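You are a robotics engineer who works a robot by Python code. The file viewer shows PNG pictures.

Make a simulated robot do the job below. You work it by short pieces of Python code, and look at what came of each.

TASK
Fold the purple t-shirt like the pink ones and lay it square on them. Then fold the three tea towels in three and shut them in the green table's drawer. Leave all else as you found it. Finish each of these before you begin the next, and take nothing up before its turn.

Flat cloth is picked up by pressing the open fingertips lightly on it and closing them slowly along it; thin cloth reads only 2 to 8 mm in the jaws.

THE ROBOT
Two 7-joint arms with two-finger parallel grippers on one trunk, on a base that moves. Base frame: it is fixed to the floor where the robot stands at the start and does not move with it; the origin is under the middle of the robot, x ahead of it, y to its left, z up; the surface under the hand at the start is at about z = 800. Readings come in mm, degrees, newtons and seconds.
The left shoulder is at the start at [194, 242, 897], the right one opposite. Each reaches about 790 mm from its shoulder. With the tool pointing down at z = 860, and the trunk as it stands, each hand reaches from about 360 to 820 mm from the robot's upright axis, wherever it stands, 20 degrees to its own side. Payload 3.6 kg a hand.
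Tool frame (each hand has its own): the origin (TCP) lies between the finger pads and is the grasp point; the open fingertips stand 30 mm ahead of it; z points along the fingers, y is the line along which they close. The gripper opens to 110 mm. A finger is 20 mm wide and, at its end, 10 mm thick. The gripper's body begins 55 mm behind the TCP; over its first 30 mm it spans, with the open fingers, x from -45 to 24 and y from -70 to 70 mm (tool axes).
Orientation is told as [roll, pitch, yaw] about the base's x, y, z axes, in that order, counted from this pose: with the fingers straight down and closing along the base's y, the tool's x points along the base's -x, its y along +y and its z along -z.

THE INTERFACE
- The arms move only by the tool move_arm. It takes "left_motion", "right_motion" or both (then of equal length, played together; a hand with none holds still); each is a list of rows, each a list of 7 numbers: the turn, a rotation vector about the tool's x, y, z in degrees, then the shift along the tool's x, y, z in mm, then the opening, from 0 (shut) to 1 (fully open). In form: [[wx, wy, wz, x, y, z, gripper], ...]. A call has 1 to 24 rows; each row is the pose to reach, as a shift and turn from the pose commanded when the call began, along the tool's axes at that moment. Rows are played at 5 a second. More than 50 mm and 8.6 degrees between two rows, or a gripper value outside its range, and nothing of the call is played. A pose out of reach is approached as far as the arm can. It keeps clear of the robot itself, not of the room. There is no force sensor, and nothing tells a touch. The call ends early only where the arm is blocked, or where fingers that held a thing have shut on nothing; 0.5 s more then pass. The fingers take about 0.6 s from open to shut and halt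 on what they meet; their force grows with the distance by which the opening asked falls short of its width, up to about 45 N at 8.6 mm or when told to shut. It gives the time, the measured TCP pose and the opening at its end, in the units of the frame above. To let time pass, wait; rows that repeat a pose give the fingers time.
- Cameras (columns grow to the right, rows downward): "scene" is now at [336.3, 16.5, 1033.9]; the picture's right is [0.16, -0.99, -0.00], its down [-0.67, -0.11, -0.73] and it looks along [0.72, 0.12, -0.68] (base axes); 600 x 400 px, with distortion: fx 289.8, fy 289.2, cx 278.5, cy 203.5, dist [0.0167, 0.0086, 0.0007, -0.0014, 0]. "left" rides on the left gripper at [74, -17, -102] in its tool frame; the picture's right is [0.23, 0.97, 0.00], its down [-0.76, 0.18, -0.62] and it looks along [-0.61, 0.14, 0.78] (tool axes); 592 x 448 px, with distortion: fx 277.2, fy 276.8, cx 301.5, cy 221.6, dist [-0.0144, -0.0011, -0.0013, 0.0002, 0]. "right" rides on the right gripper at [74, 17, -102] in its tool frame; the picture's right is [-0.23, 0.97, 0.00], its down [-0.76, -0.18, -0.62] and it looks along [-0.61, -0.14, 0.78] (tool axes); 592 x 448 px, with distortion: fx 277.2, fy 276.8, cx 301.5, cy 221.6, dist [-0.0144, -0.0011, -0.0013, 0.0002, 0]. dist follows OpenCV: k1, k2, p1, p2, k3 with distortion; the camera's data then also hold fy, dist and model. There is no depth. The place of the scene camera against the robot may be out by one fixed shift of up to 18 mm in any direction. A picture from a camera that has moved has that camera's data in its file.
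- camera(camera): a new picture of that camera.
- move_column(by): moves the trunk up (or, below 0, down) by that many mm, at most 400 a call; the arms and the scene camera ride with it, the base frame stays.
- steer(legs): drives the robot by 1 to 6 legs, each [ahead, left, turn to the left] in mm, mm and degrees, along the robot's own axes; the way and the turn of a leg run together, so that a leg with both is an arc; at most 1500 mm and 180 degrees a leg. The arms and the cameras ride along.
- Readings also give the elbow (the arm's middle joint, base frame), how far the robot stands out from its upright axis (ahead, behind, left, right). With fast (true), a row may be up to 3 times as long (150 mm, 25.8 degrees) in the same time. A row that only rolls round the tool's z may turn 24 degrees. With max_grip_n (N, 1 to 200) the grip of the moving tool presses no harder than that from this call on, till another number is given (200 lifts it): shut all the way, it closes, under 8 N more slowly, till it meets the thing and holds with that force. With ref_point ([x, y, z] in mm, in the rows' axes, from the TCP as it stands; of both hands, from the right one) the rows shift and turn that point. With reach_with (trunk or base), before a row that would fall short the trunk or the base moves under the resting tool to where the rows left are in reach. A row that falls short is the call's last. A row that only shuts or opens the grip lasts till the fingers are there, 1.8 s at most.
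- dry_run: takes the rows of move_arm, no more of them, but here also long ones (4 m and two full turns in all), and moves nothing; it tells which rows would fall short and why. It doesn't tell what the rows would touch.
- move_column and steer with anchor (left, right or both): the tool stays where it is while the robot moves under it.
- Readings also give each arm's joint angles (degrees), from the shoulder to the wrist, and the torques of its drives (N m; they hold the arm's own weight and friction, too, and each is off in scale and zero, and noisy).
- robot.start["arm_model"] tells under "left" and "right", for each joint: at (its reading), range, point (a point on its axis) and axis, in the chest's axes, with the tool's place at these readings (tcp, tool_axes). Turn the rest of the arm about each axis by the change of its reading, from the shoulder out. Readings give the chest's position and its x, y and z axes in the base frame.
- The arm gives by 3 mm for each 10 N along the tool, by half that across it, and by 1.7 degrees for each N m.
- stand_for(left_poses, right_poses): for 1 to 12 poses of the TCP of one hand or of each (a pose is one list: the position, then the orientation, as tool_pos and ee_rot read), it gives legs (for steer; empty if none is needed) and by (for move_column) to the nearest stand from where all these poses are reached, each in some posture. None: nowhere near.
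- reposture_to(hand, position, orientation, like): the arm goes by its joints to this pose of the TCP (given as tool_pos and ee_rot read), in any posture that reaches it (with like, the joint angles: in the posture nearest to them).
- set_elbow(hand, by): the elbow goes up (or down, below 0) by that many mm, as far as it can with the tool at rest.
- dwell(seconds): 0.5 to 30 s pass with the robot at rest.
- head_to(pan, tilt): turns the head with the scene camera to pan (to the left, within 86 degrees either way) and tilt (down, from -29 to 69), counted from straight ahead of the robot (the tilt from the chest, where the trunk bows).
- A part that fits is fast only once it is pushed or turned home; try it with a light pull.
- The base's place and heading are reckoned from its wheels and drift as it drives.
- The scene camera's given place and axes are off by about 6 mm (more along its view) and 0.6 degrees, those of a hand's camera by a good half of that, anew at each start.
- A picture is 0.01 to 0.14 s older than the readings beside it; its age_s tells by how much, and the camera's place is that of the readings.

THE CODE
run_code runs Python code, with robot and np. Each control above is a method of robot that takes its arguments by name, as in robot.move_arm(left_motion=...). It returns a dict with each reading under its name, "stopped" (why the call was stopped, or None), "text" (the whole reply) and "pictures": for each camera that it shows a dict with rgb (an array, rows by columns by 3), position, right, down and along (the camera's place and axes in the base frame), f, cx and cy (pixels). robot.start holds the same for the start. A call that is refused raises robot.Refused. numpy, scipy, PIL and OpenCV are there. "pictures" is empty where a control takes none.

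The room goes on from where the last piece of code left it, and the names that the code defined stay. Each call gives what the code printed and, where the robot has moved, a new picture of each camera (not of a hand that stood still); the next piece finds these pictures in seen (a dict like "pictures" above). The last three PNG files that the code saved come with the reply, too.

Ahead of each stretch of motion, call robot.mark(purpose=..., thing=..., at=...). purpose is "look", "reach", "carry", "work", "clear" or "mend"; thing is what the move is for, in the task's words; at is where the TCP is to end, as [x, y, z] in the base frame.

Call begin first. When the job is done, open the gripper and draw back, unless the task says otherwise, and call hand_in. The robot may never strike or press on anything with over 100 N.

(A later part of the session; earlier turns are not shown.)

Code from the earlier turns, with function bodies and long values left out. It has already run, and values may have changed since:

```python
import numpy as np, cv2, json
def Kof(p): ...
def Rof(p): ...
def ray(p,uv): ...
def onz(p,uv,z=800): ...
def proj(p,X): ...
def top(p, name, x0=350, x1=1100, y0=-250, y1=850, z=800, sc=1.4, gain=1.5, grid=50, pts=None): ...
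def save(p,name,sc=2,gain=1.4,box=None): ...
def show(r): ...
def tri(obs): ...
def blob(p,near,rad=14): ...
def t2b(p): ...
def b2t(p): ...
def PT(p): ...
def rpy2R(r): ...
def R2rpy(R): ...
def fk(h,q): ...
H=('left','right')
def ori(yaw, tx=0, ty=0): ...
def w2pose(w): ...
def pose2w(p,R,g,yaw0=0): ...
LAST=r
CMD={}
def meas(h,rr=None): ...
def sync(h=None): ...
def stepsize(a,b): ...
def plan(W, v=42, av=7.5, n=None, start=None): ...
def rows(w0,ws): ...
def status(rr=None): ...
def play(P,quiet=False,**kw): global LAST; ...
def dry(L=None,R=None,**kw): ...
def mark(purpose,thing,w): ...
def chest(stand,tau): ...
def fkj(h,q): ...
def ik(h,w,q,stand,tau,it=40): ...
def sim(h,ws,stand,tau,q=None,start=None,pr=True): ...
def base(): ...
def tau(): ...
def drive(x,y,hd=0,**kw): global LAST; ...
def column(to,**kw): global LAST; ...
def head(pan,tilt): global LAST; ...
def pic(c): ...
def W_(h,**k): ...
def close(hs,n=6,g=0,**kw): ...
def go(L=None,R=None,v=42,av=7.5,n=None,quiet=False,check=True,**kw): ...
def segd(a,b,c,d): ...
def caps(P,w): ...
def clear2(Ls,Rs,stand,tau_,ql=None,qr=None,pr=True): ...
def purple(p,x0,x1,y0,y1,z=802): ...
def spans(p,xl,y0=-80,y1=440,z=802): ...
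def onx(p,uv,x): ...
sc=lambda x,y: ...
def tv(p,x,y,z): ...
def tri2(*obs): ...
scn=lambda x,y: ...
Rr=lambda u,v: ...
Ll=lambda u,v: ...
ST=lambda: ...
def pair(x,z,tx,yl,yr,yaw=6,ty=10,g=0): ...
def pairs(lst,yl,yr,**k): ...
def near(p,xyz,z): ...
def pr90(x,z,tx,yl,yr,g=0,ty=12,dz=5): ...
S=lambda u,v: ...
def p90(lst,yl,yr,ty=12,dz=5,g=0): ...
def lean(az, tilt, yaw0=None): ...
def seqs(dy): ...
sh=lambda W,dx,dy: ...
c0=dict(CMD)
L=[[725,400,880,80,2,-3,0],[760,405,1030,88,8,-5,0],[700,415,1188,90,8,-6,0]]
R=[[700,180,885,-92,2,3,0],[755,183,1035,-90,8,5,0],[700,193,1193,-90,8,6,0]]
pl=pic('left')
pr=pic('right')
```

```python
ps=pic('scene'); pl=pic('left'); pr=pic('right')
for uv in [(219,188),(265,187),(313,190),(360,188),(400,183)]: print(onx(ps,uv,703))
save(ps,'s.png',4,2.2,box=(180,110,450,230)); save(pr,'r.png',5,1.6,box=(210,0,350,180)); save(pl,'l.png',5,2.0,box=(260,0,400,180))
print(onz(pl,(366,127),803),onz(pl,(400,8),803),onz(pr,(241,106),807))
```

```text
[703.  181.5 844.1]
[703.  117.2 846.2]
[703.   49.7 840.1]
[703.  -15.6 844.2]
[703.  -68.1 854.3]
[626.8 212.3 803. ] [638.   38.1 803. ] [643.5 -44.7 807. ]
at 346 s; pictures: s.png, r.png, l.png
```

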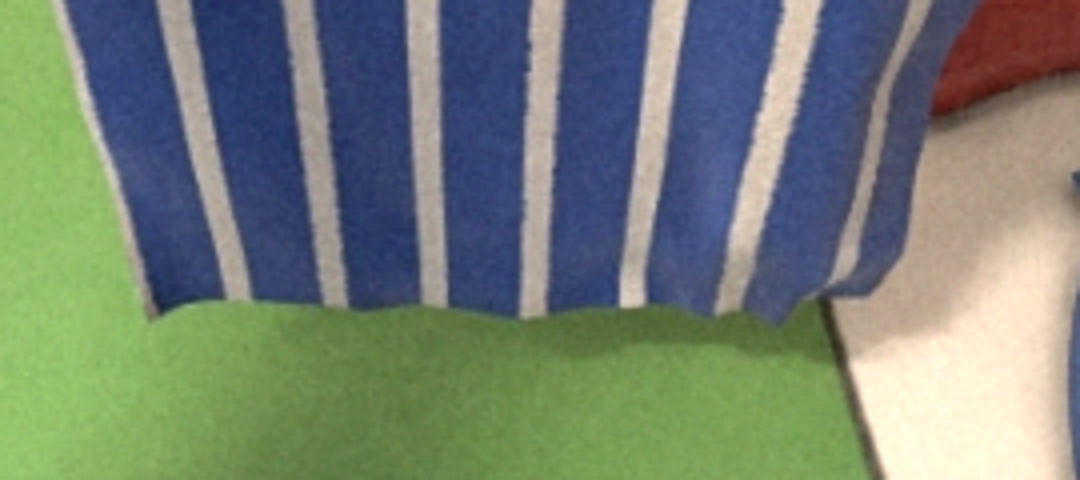

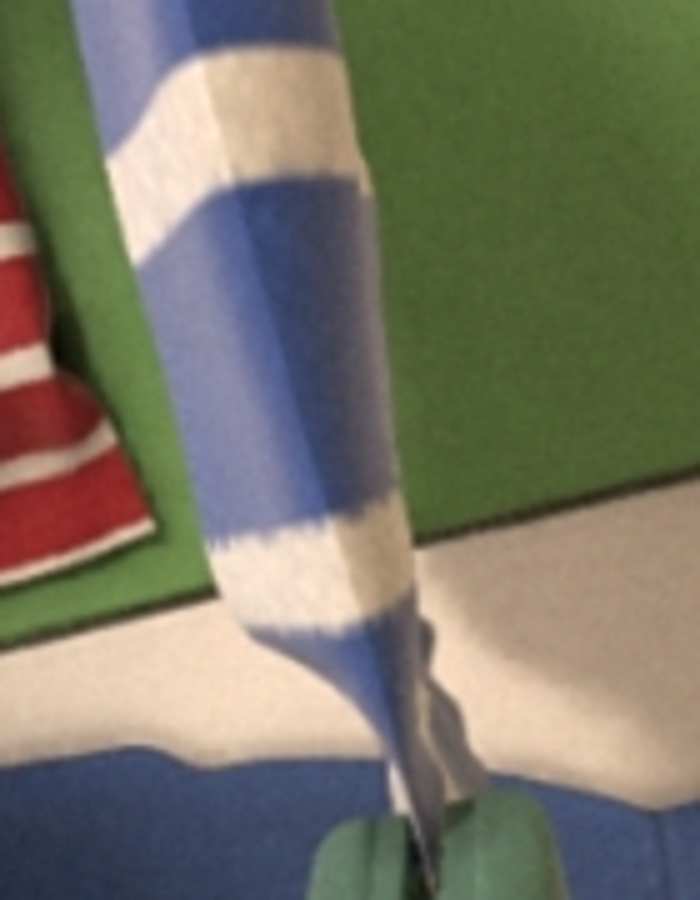

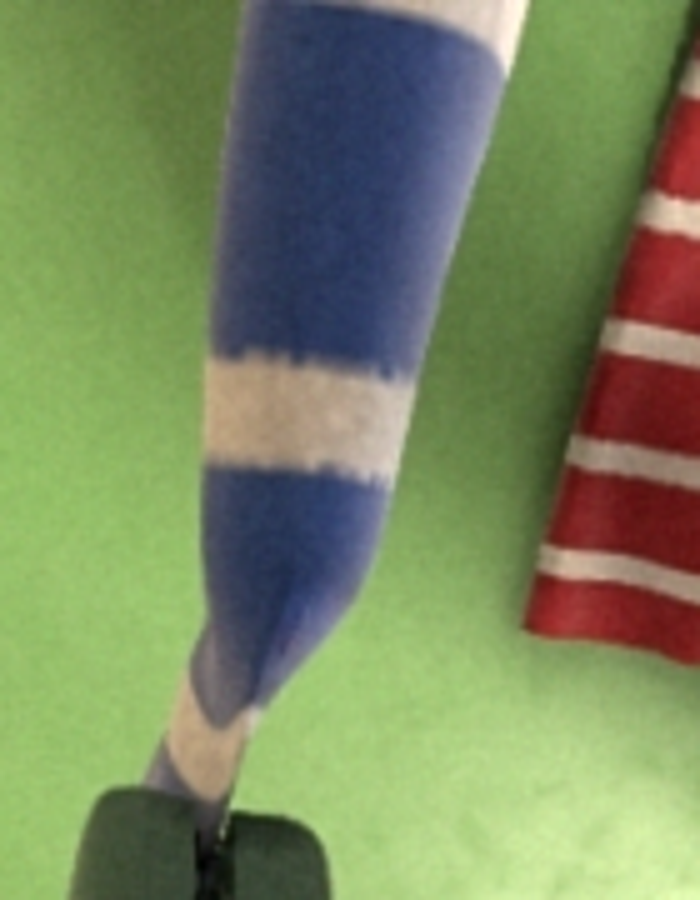

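```python
L,R=p90([(640,1180,6),(632,1165,6),(655,1140,7),(692,1116,9),(800,1020,13),(903,925,16)],198,-24,ty=6)
mark('work','blue tea towel',L[-1])
go(L,R,v=[24,10,16,22,36,36])
ps=pic('scene'); pl=pic('left'); pr=pic('right')
top(ps,'ts.png',580,960,-90,290,z=803,sc=2.4,gain=2.0)
```

```text
left cmd [903. 198. 925.  90.  16.  -6.   0.] meas [902.5 198.3 924.5  89.8  15.9  -6.    2.3] q [ 126   13  -97   54 -111   97  -79] tq [17.45, 1.58, 6.0, -1.44]
right cmd [903. -24. 930. -90.  16.   6.   0.] meas [903.4 -24.1 929.9 -89.9  16.    6.    2.3] q [ 127   16  -98   55 -109   97  -81] tq [19.78, -0.06, 6.02, -0.08]
base [163.2  97.5] -0.2 trunk [-130.0, 633.0] t 350.9 stopped None
at 351 s; pictures: scene, right, left, ts.png
```

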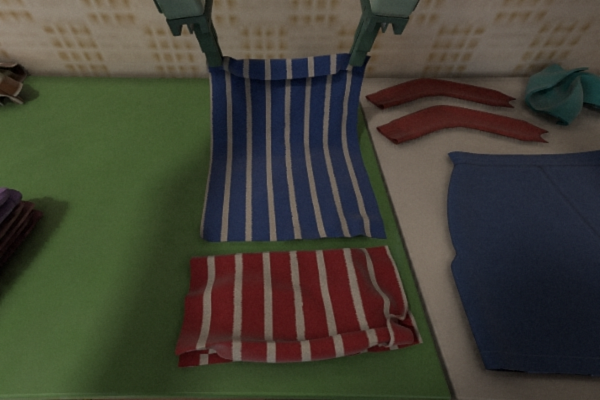

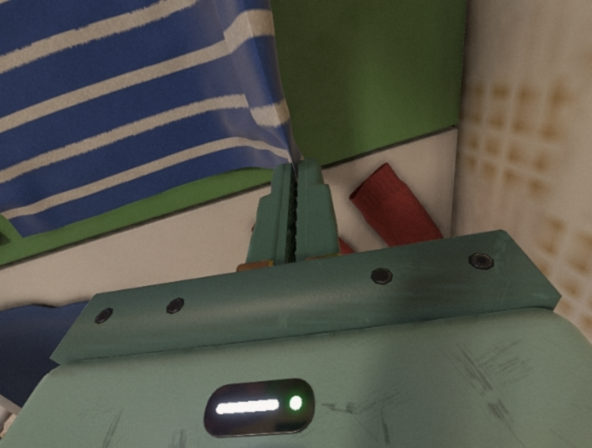

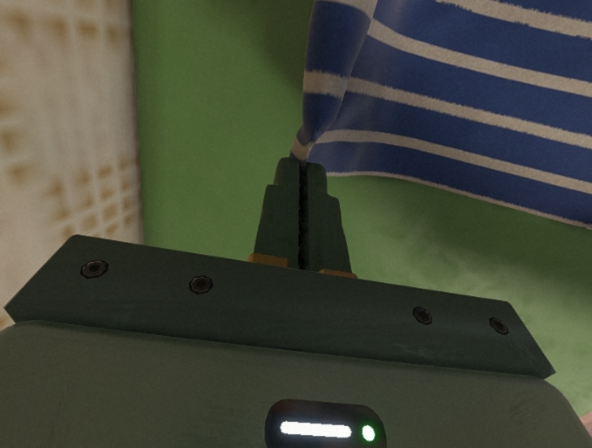

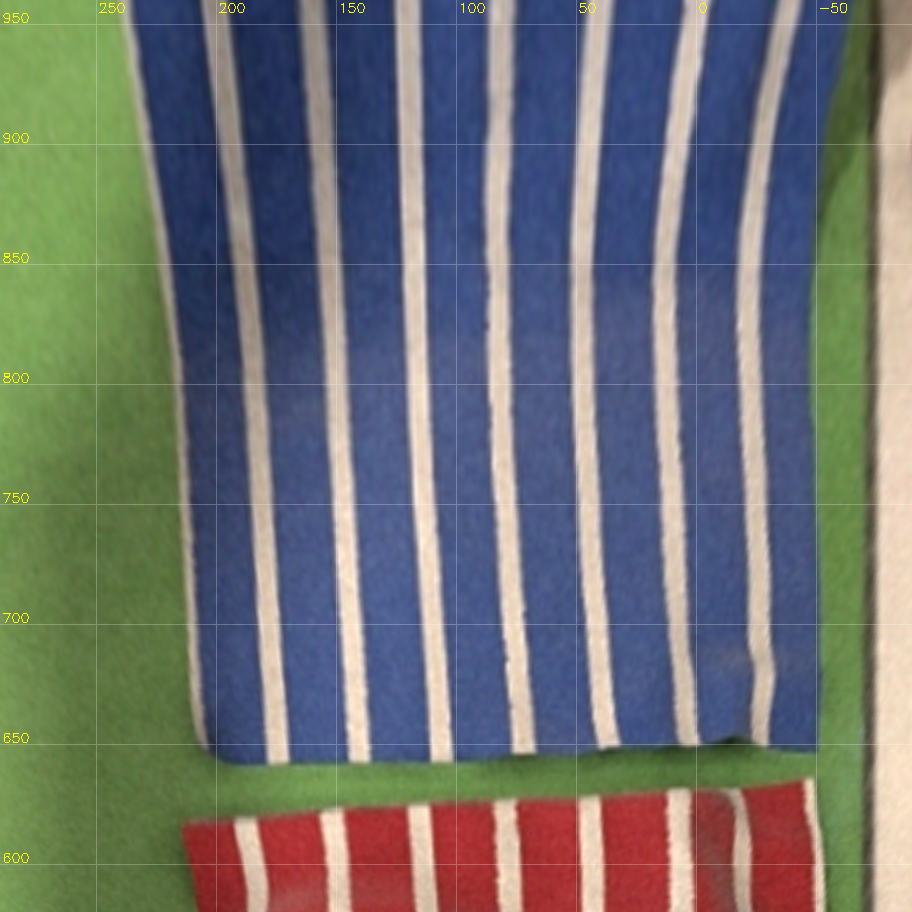

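```python
L=[[908,198,895,90,16,-6,0],[862,198,858,90,16,-6,0],[815,197,818,90,16,-6,0],[803,197,806,90,16,-6,0]]
R=[[912,-24,900,-90,16,6,0],[868,-24,863,-90,16,6,0],[822,-25,823,-90,16,6,0],[810,-25,811,-90,16,6,0]]
mark('work','blue tea towel',L[-1])
go(L,R,v=[18,26,24,10])
ps=pic('scene'); pl=pic('left'); pr=pic('right')
top(ps,'ts.png',580,960,-90,290,z=805,sc=2.4,gain=2.0); top(pl,'tl.png',700,940,60,300,z=801,sc=3.4,gain=1.9,grid=20); top(pr,'tr.png',700,940,-90,150,z=806,sc=3.4,gain=1.7,grid=20)
```

```text
left cmd [803. 197. 806.  90.  16.  -6.   0.] meas [803.3 197.4 805.8  90.2  16.   -6.1   2.3] q [ 117   29  -98   94 -122   86  -48] tq [15.57, 0.43, 7.79, -0.74]
right cmd [810. -25. 811. -90.  16.   6.   0.] meas [811.2 -24.  811.  -89.9  15.8   6.1   2.3] q [ 118   32  -99   93 -119   85  -52] tq [16.54, -0.43, 7.17, 0.42]
base [163.2  97.5] -0.2 trunk [-130.0, 633.0] t 354.3 stopped None
at 354 s; pictures: scene, right, left, ts.png, tl.png, tr.png
```

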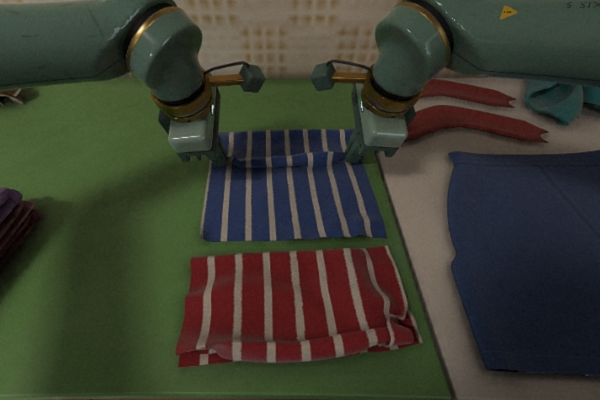

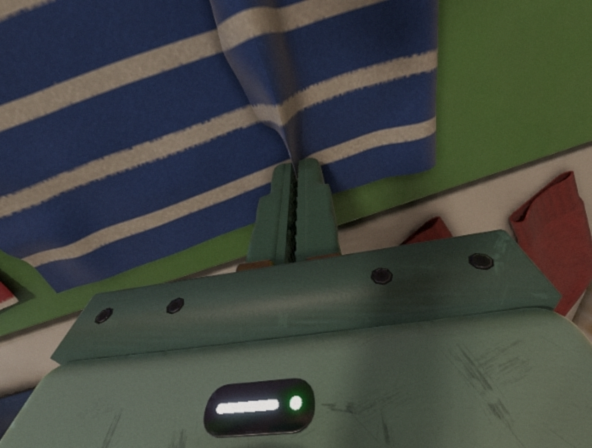

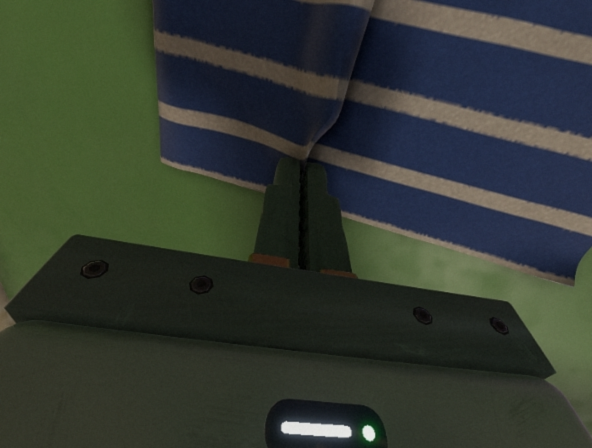

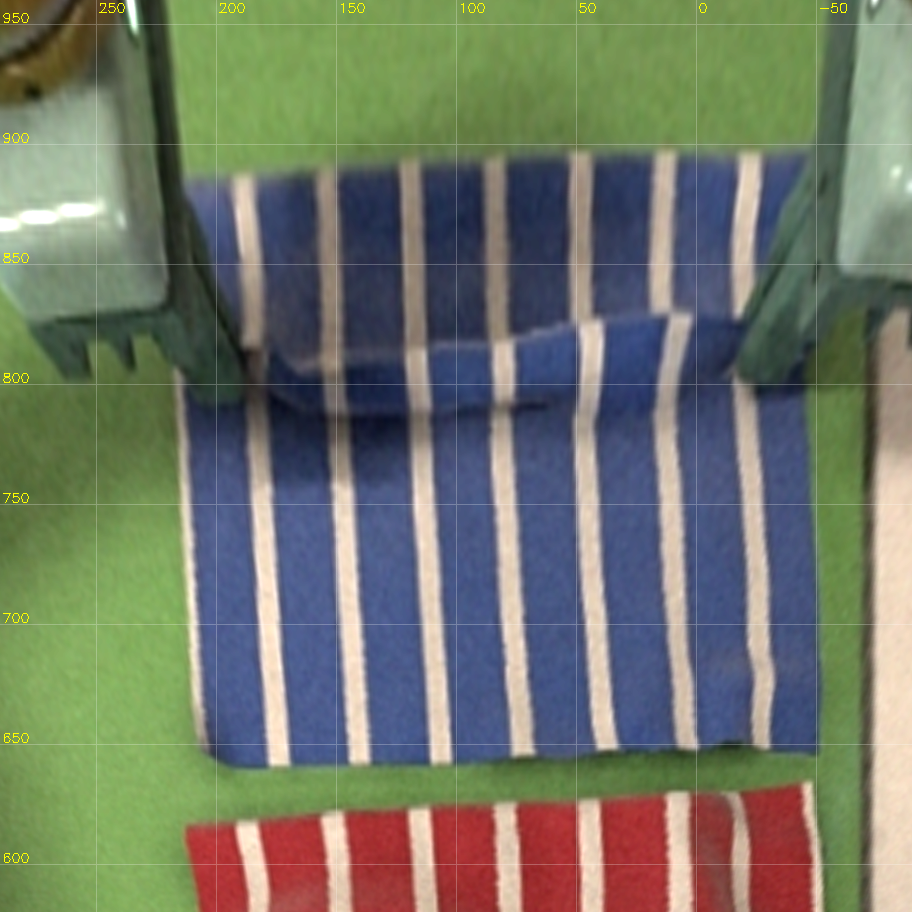

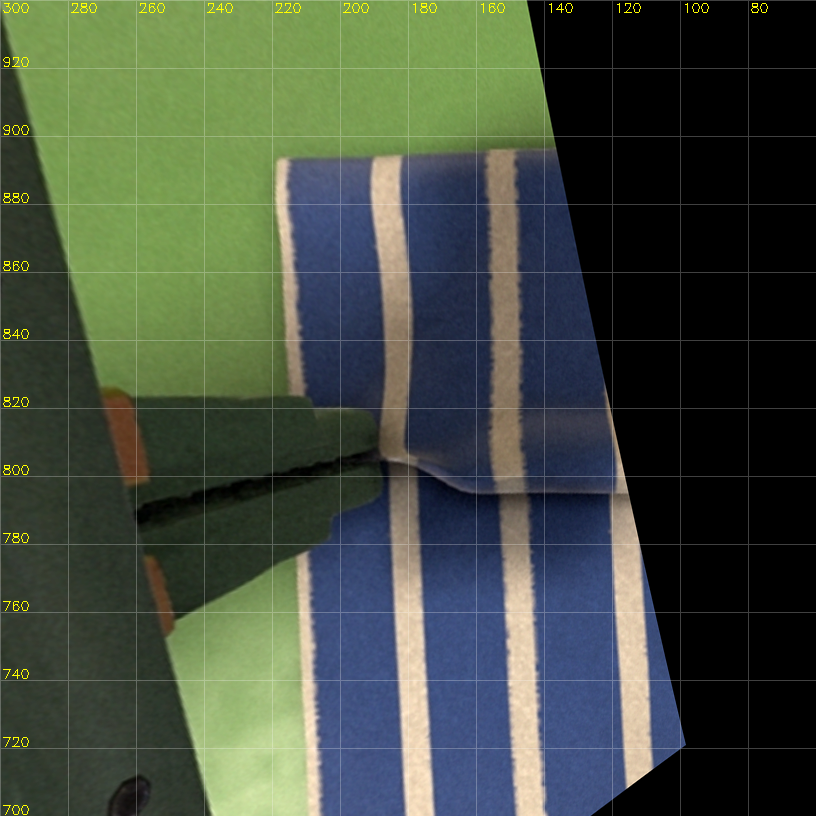

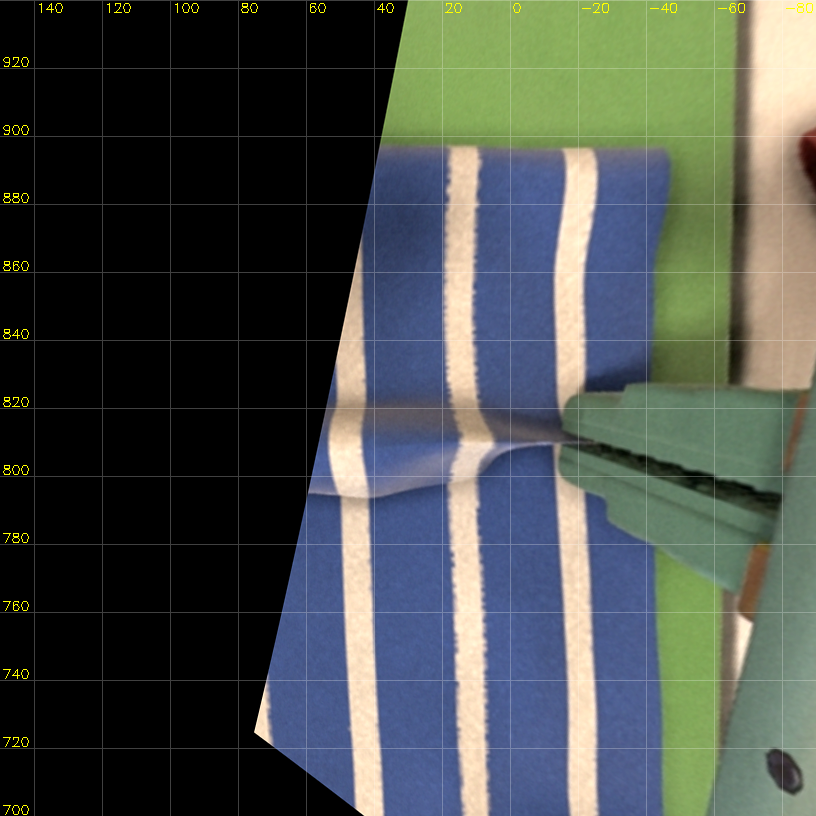

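```python
L=[[801,197,807,90,15,-6,16],[800,197,826,90,13,-6,26],[850,196,842,90,4,-6,36],[879,195,820,90,-2,-6,38],[880,195,796,90,-3,-6,38]]
R=[[808,-25,812,-90,15,6,16],[807,-25,831,-90,13,6,26],[855,-23,847,-90,4,6,36],[882,-21,825,-90,-2,6,38],[883,-21,801.5,-90,-3,6,38]]
mark('reach','blue tea towel',L[-1])
go(L,R,v=[10,14,30,24,12],n=[2,2,0,0,0])
pl=pic('left'); pr=pic('right'); save(pl,'l.png',2,1.9,box=(170,0,592,300)); save(pr,'r.png',2,1.7,box=(0,0,420,300))
```

```text
left cmd [880. 195. 796.  90.  -3.  -6.  38.] meas [881.1 194.9 796.2  90.   -2.8  -6.   36.3] q [ 113    1 -103   27 -103  105  -98] tq [18.57, 0.72, 3.49, -1.33]
right cmd [883.  -21.  801.5 -90.   -3.    6.   38. ] meas [884.1 -20.5 801.8 -90.1  -2.9   6.   36.3] q [ 114    4 -105   28 -102  106 -100] tq [20.57, -0.72, 3.25, -0.18]
base [163.2  97.5] -0.2 trunk [-130.0, 633.0] t 356.8 stopped None
at 357 s; pictures: scene, right, left, l.png, r.png
```

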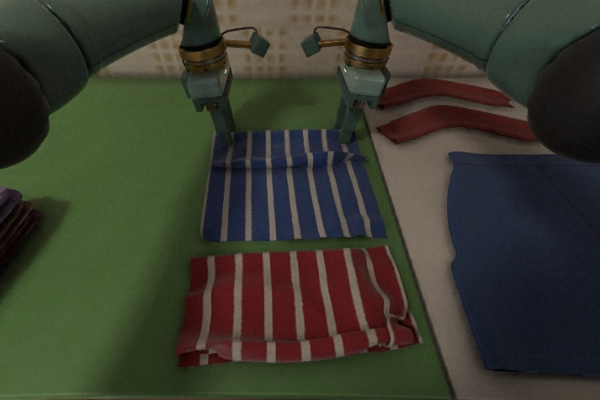

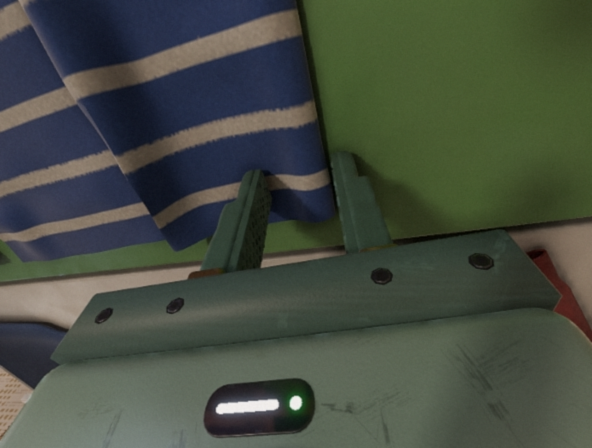

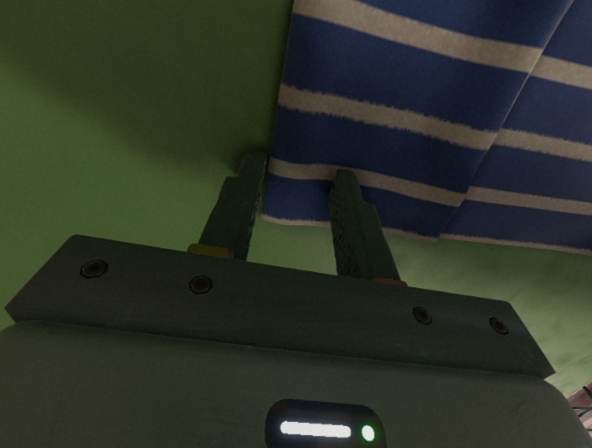

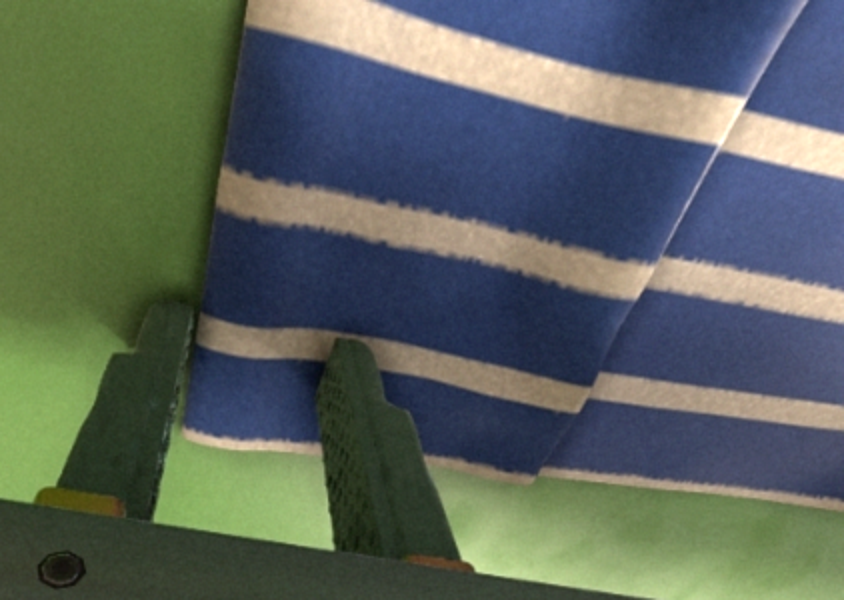

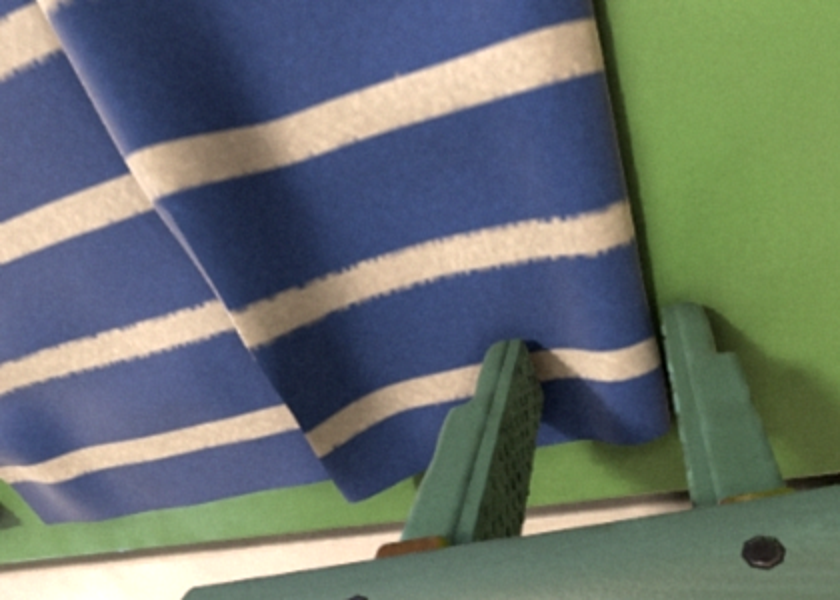

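```python
mark('work','blue tea towel',[660,192,807,90,16,-8,0])
P={h:np.array([W_(h,g=g,z=CMD[h][2]-1) for g in (32,26,20,14,8,3,0,0)]) for h in H}
play(P)
print(LAST['left_grip_width'],LAST['right_grip_width'])
if min(LAST['left_grip_width'],LAST['right_grip_width'])>1.2:
    L=[[868,195,840,90,0,-7,0],[825,195,895,90,4,-8,0],[775,194,916,90,8,-8,0]]
    R=[[872,-21,845,-90,0,7,0],[830,-21,900,-90,4,8,0],[781,-22,921,-90,8,8,0]]
    go(L,R,v=[22,26,26])
ps=pic('scene'); pl=pic('left'); pr=pic('right')
top(ps,'ts.png',580,960,-90,290,z=803,sc=2.4,gain=2.0); top(pl,'tl.png',600,840,60,300,z=797,sc=3.4,gain=1.9,grid=20); top(pr,'tr.png',600,840,-90,150,z=802,sc=3.4,gain=1.7,grid=20)
```

```text
left cmd [880. 195. 795.  90.  -3.  -6.   0.] meas [880.  194.3 796.8  89.9  -3.1  -6.3   2.3] q [ 113    0 -103   26 -103  106  -99] tq [16.94, 2.25, 2.35, -1.74]
right cmd [883.  -21.  800.5 -90.   -3.    6.    0. ] meas [884.2 -19.7 802.1 -90.1  -2.9   6.    4. ] q [ 114    3 -105   27 -102  106 -100] tq [18.83, 0.29, 2.35, -0.42]
base [163.2  97.5] -0.2 trunk [-130.0, 633.0] t 369.1 stopped None
2.3 4.0
left cmd [775. 194. 916.  90.   8.  -8.   0.] meas [774.7 193.7 916.1  89.8   8.   -8.2   2.3] q [ 128   28  -94   89 -108  101  -60] tq [14.82, 2.4, 6.64, -2.59]
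right cmd [781. -22. 921. -90.   8.   8.   0.] meas [781.3 -20.1 921.4 -89.9   7.9   8.4   2.1] q [ 129   31  -95   89 -107  101  -64] tq [17.14, -0.07, 6.29, -1.09]
base [163.2  97.5] -0.2 trunk [-130.0, 633.0] t 371.4 stopped None
at 372 s; pictures: scene, right, left, ts.png, tl.png, tr.png
```

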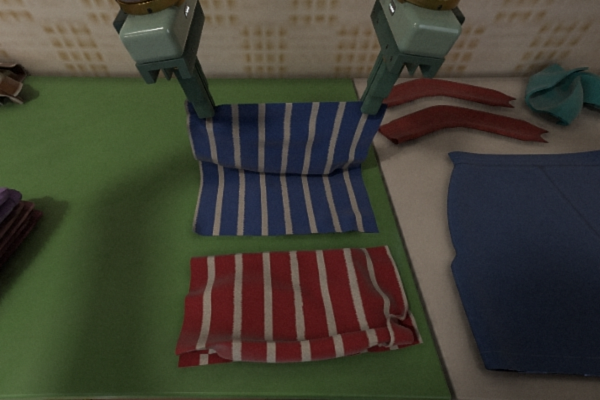

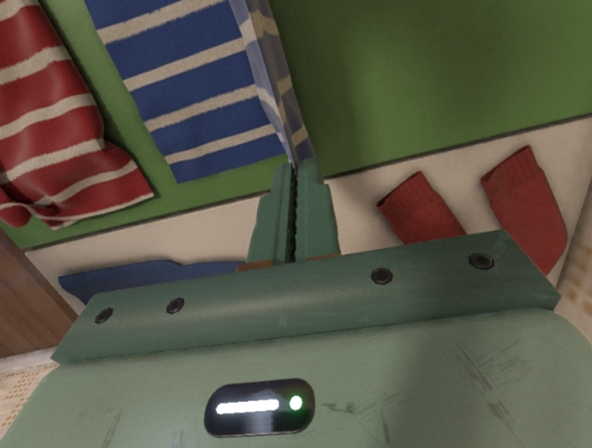

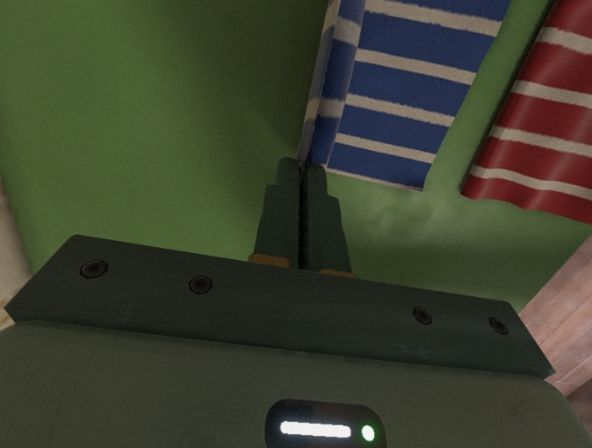

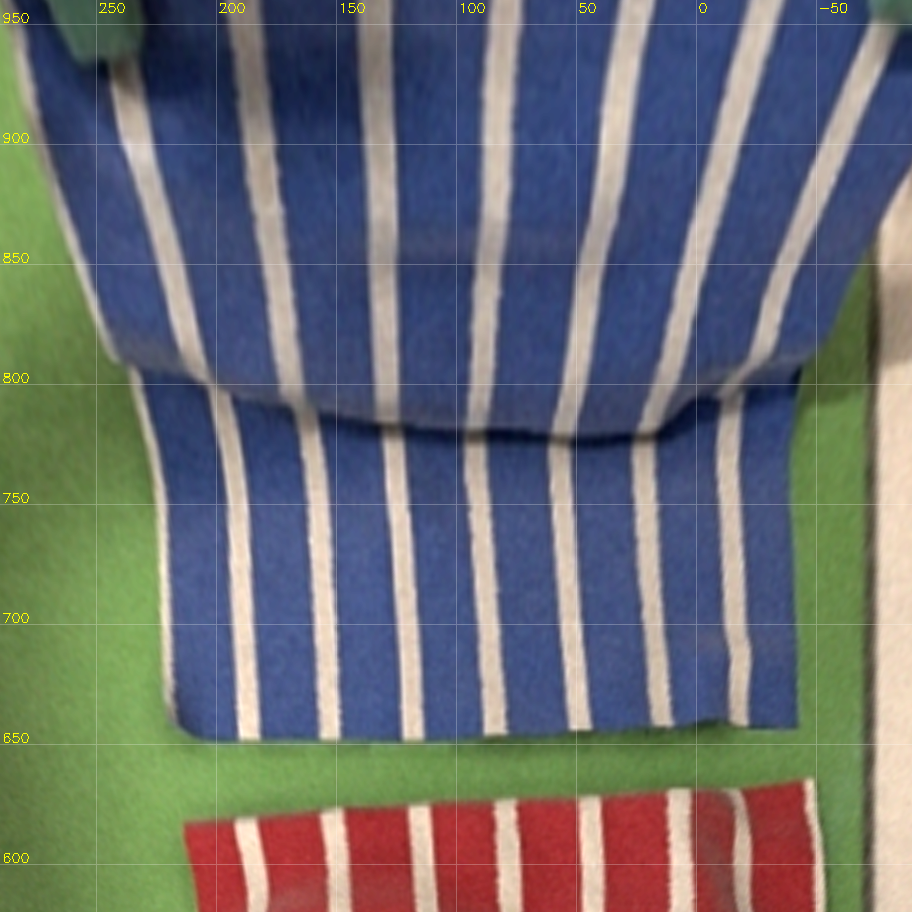

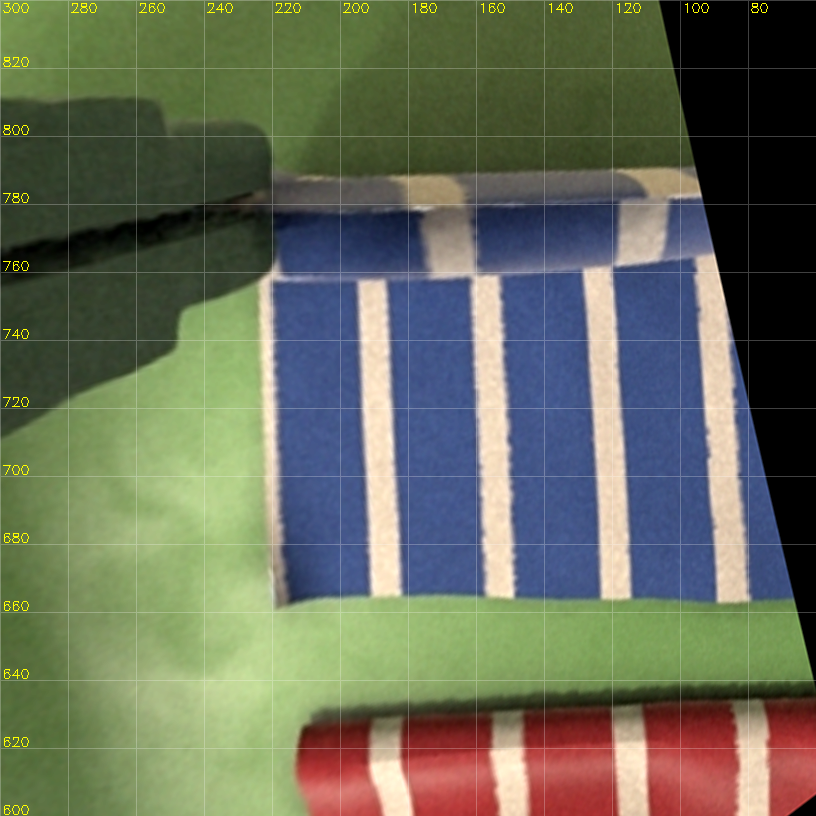

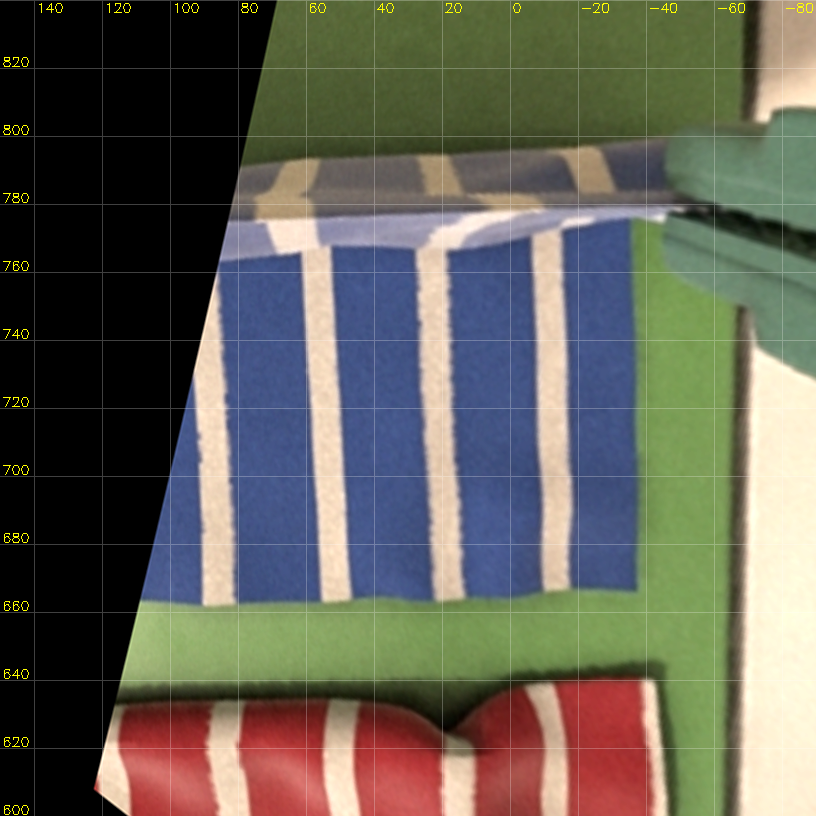

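```python
L=[[728,196,878,90,12,-8,0],[684,197,826,90,17,-8,0],[669,197,806,90,18,-8,0]]
R=[[733,-19,883,-90,12,8,0],[688,-18,831,-90,17,8,0],[673,-18,811,-90,18,8,0]]
go(L,R,v=[28,26,12],quiet=True)
L=[[668,197,808,90,18,-8,16],[664,199,830,88,18,-8,24],[700,225,915,55,18,-5,28],[750,250,975,15,20,0,28]]
R=[[672,-18,813,-90,18,8,16],[668,-20,835,-88,18,8,24],[700,-20,915,-55,18,5,28],[750,-10,975,-15,20,0,28]]
mark('clear','blue tea towel',L[-1])
go(L,R,v=[10,14,40,40],n=[2,2,0,0])
ps=pic('scene'); top(ps,'ts.png',460,860,-90,290,z=806,sc=2.3,gain=2.0); save(ps,'s.png',4,2.2,box=(170,140,430,290))
```

```text
left cmd [750. 250. 975.  15.  20.   0.  28.] meas [750.7 250.2 974.7  14.7  19.9  -0.2  26.8] q [ 145   36 -104  104 -110  100 -130] tq [12.22, 0.05, 6.52, -3.04]
right cmd [750. -10. 975. -15.  20.   0.  28.] meas [751.2  -9.  974.5 -15.   19.9  -0.1  27.2] q [ 144   28 -103  100 -108   99 -126] tq [14.9, -0.77, 6.42, -1.38]
base [163.2  97.4] -0.2 trunk [-130.0, 633.0] t 378.3 stopped None
at 378 s; pictures: scene, right, left, ts.png, s.png
```

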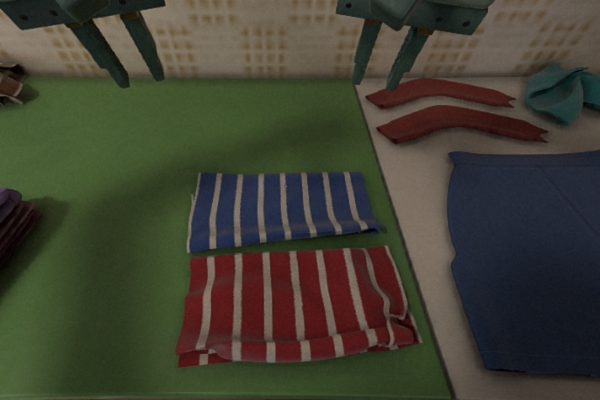

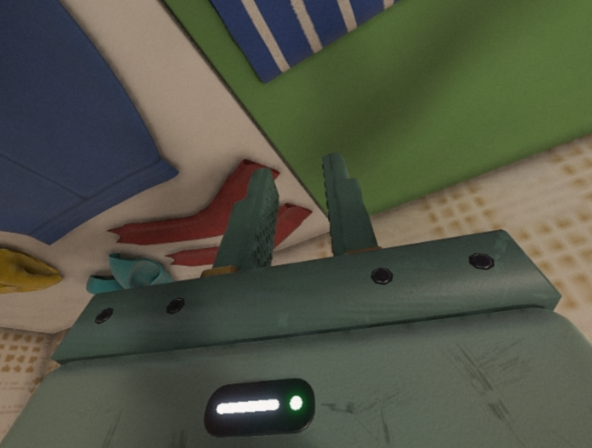

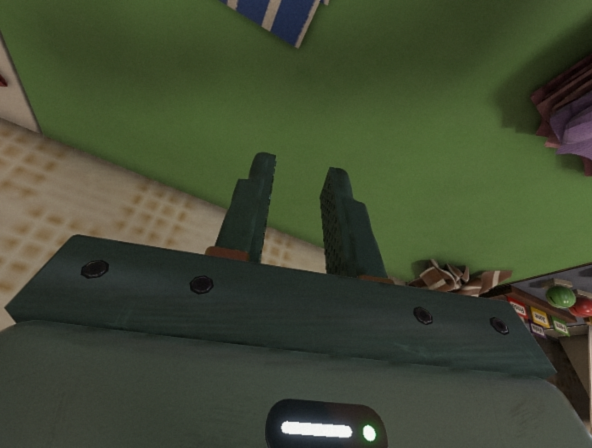

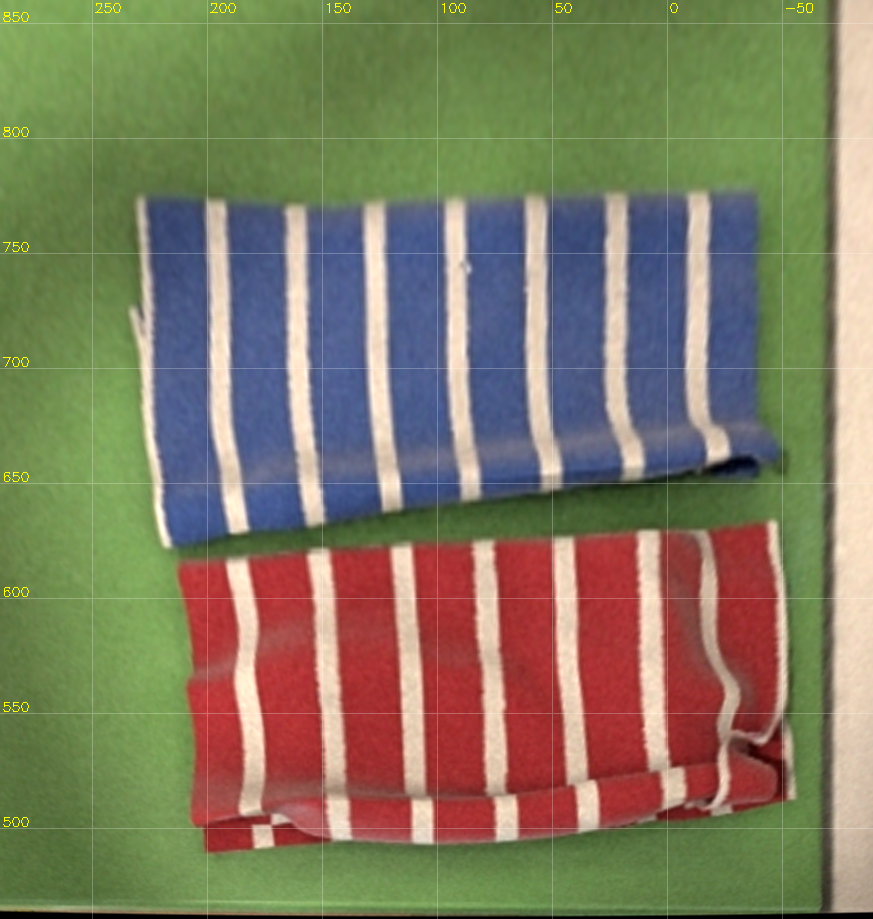

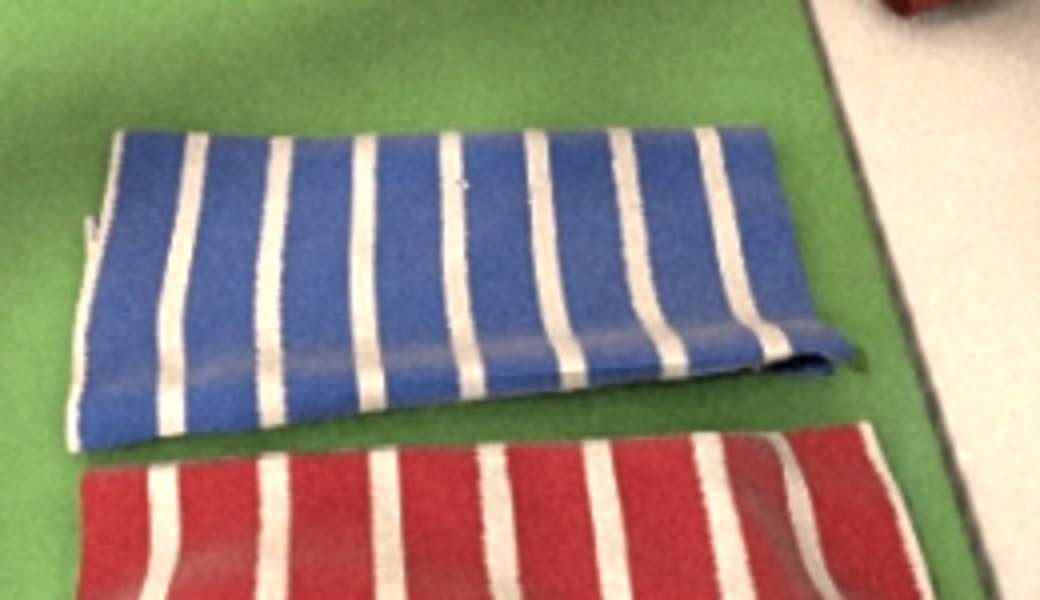

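```python
mark('reach','brown tea towel',[750,760,975,15,20,0,28])
drive(160,610)
ps=pic('scene'); pl=pic('left'); pr=pic('right')
save(pl,'l.png',2,1.8); save(pr,'r.png',2,1.6)
```

```text
left cmd [747.3 759.2 974.9  15.1  19.9  -0.1  28. ] meas [747.3 759.2 974.9  15.1  19.9  -0.1  26.8] q [ 145   36 -103  104 -110  100 -130] tq [13.06, -0.76, 6.53, -3.34]
right cmd [748.7 500.4 974.9 -14.9  19.9   0.1  28. ] meas [748.7 500.4 974.9 -14.9  19.9   0.1  27.2] q [ 145   29 -103  101 -108   99 -126] tq [14.27, -0.52, 6.48, -1.44]
base [166.2 608.2] 0.3 trunk [-130.0, 633.0] t 381.4 stopped None
at 381 s; pictures: scene, right, left, l.png, r.png
```

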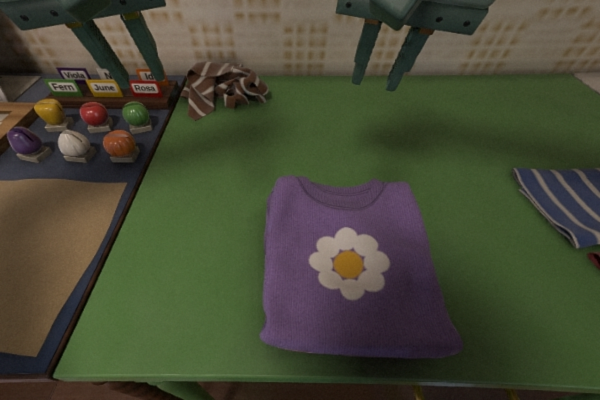

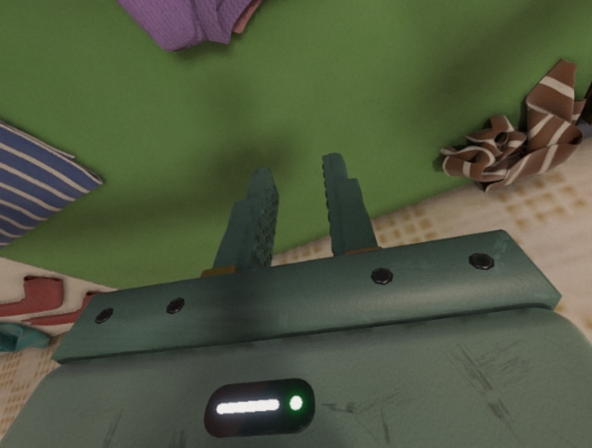

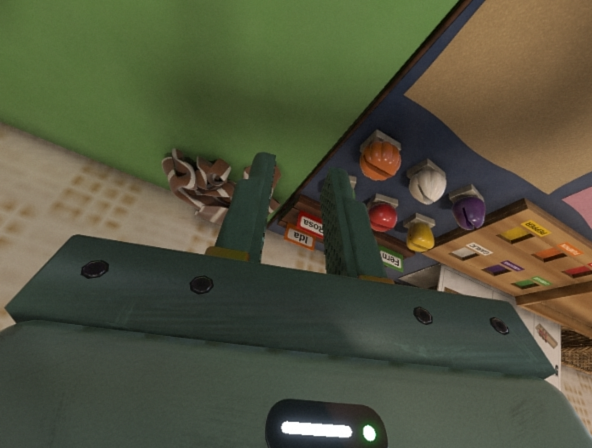

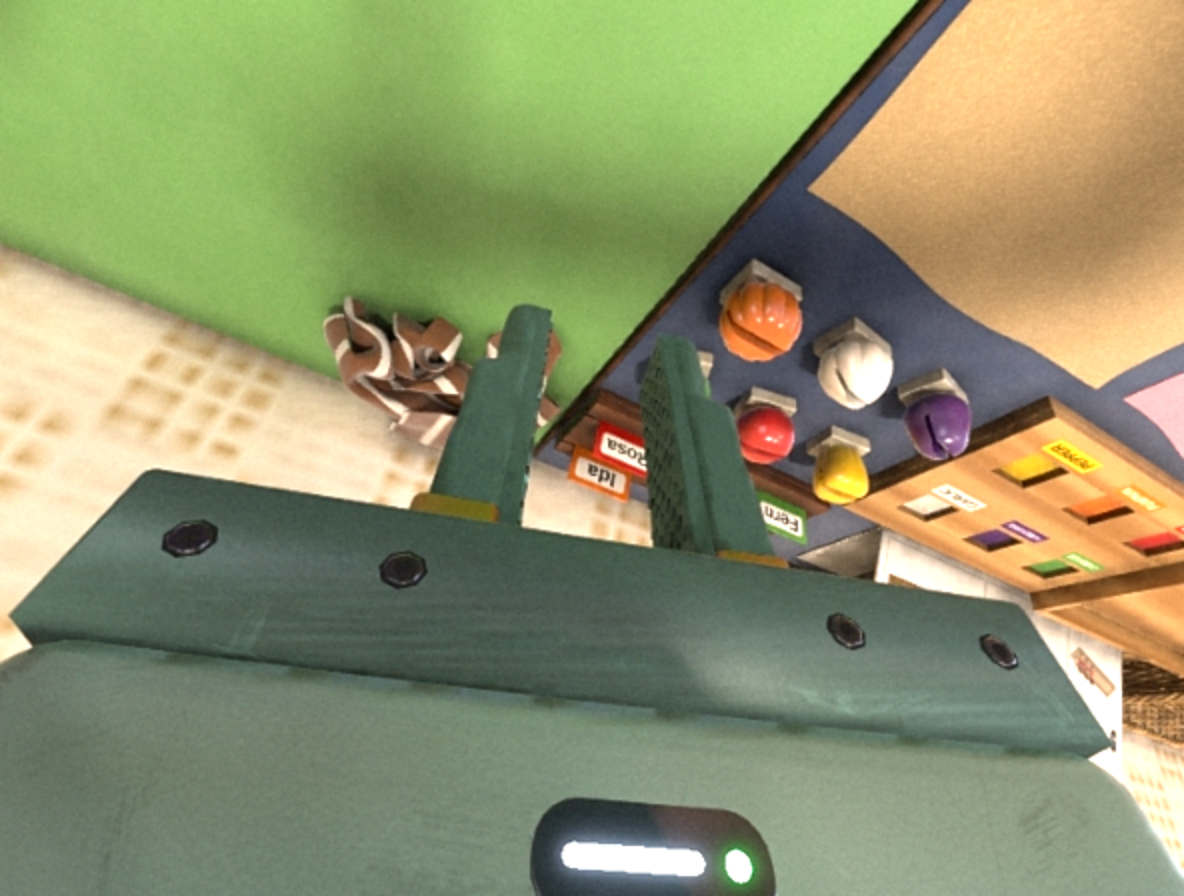

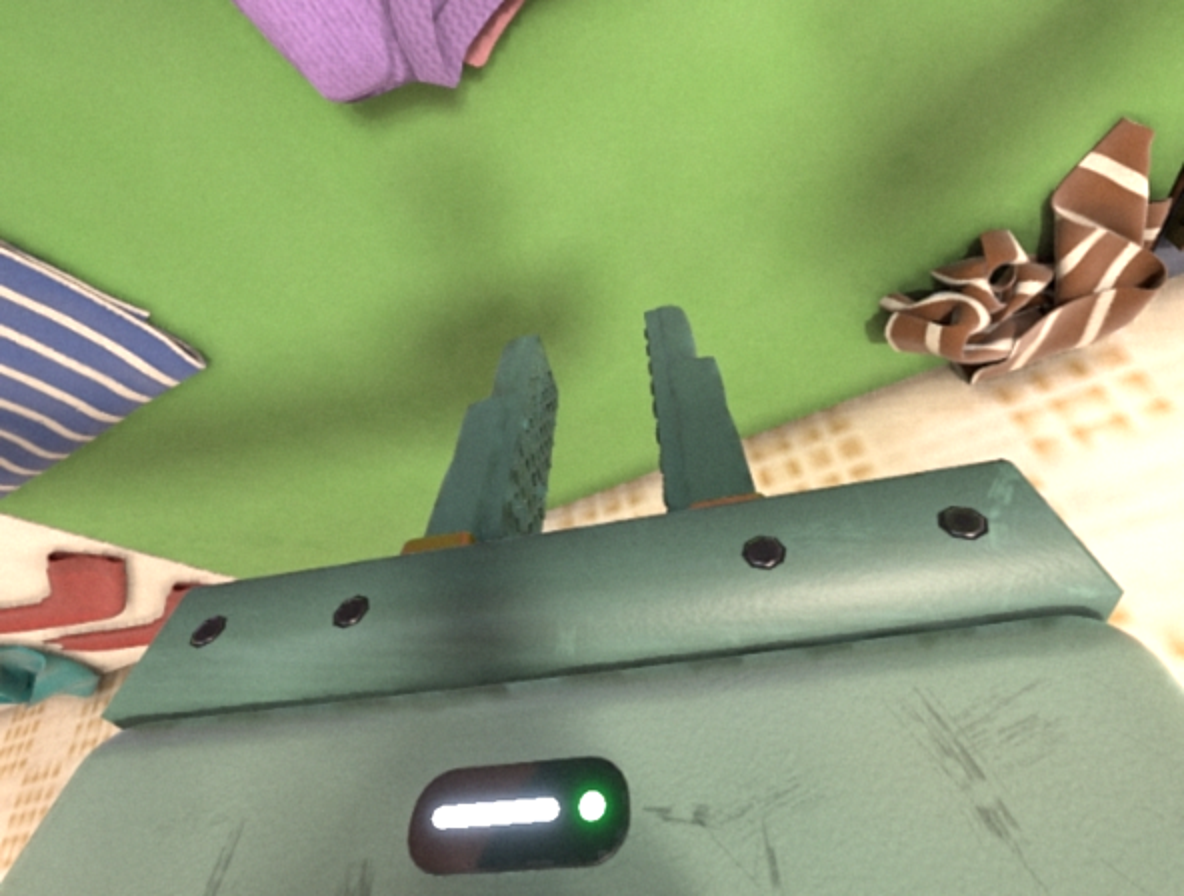

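```python
L=[[830,755,935,8,26,-2,28],[905,748,885,2,30,-2,28]]; R=[[800,540,950,-10,24,4,28],[860,585,915,-8,28,10,28]]
mark('reach','brown tea towel',L[-1])
go(L,R)
ps=pic('scene'); pl=pic('left'); pr=pic('right')
save(pl,'l.png',4,2.1,box=(130,60,420,260)); save(ps,'s.png',8,2.3,box=(165,50,290,130)); save(pr,'r.png',4.5,1.7,box=(350,20,592,220))
```

```text
left cmd [905. 748. 885.   2.  30.  -2.  28.] meas [904.9 749.  885.2   2.1  29.7  -2.   26.8] q [ 127   25 -106   77 -117   77 -144] tq [16.14, 0.6, 6.83, -1.82]
right cmd [860. 585. 915.  -8.  28.  10.  28.] meas [859.6 585.6 915.2  -8.1  27.8  10.   27.2] q [ 129   16 -101   80 -115   79 -128] tq [17.2, 0.41, 6.99, -0.42]
base [166.2 608.2] 0.3 trunk [-130.0, 633.0] t 383.1 stopped None
at 383 s; pictures: scene, right, left, l.png, s.png, r.png
```

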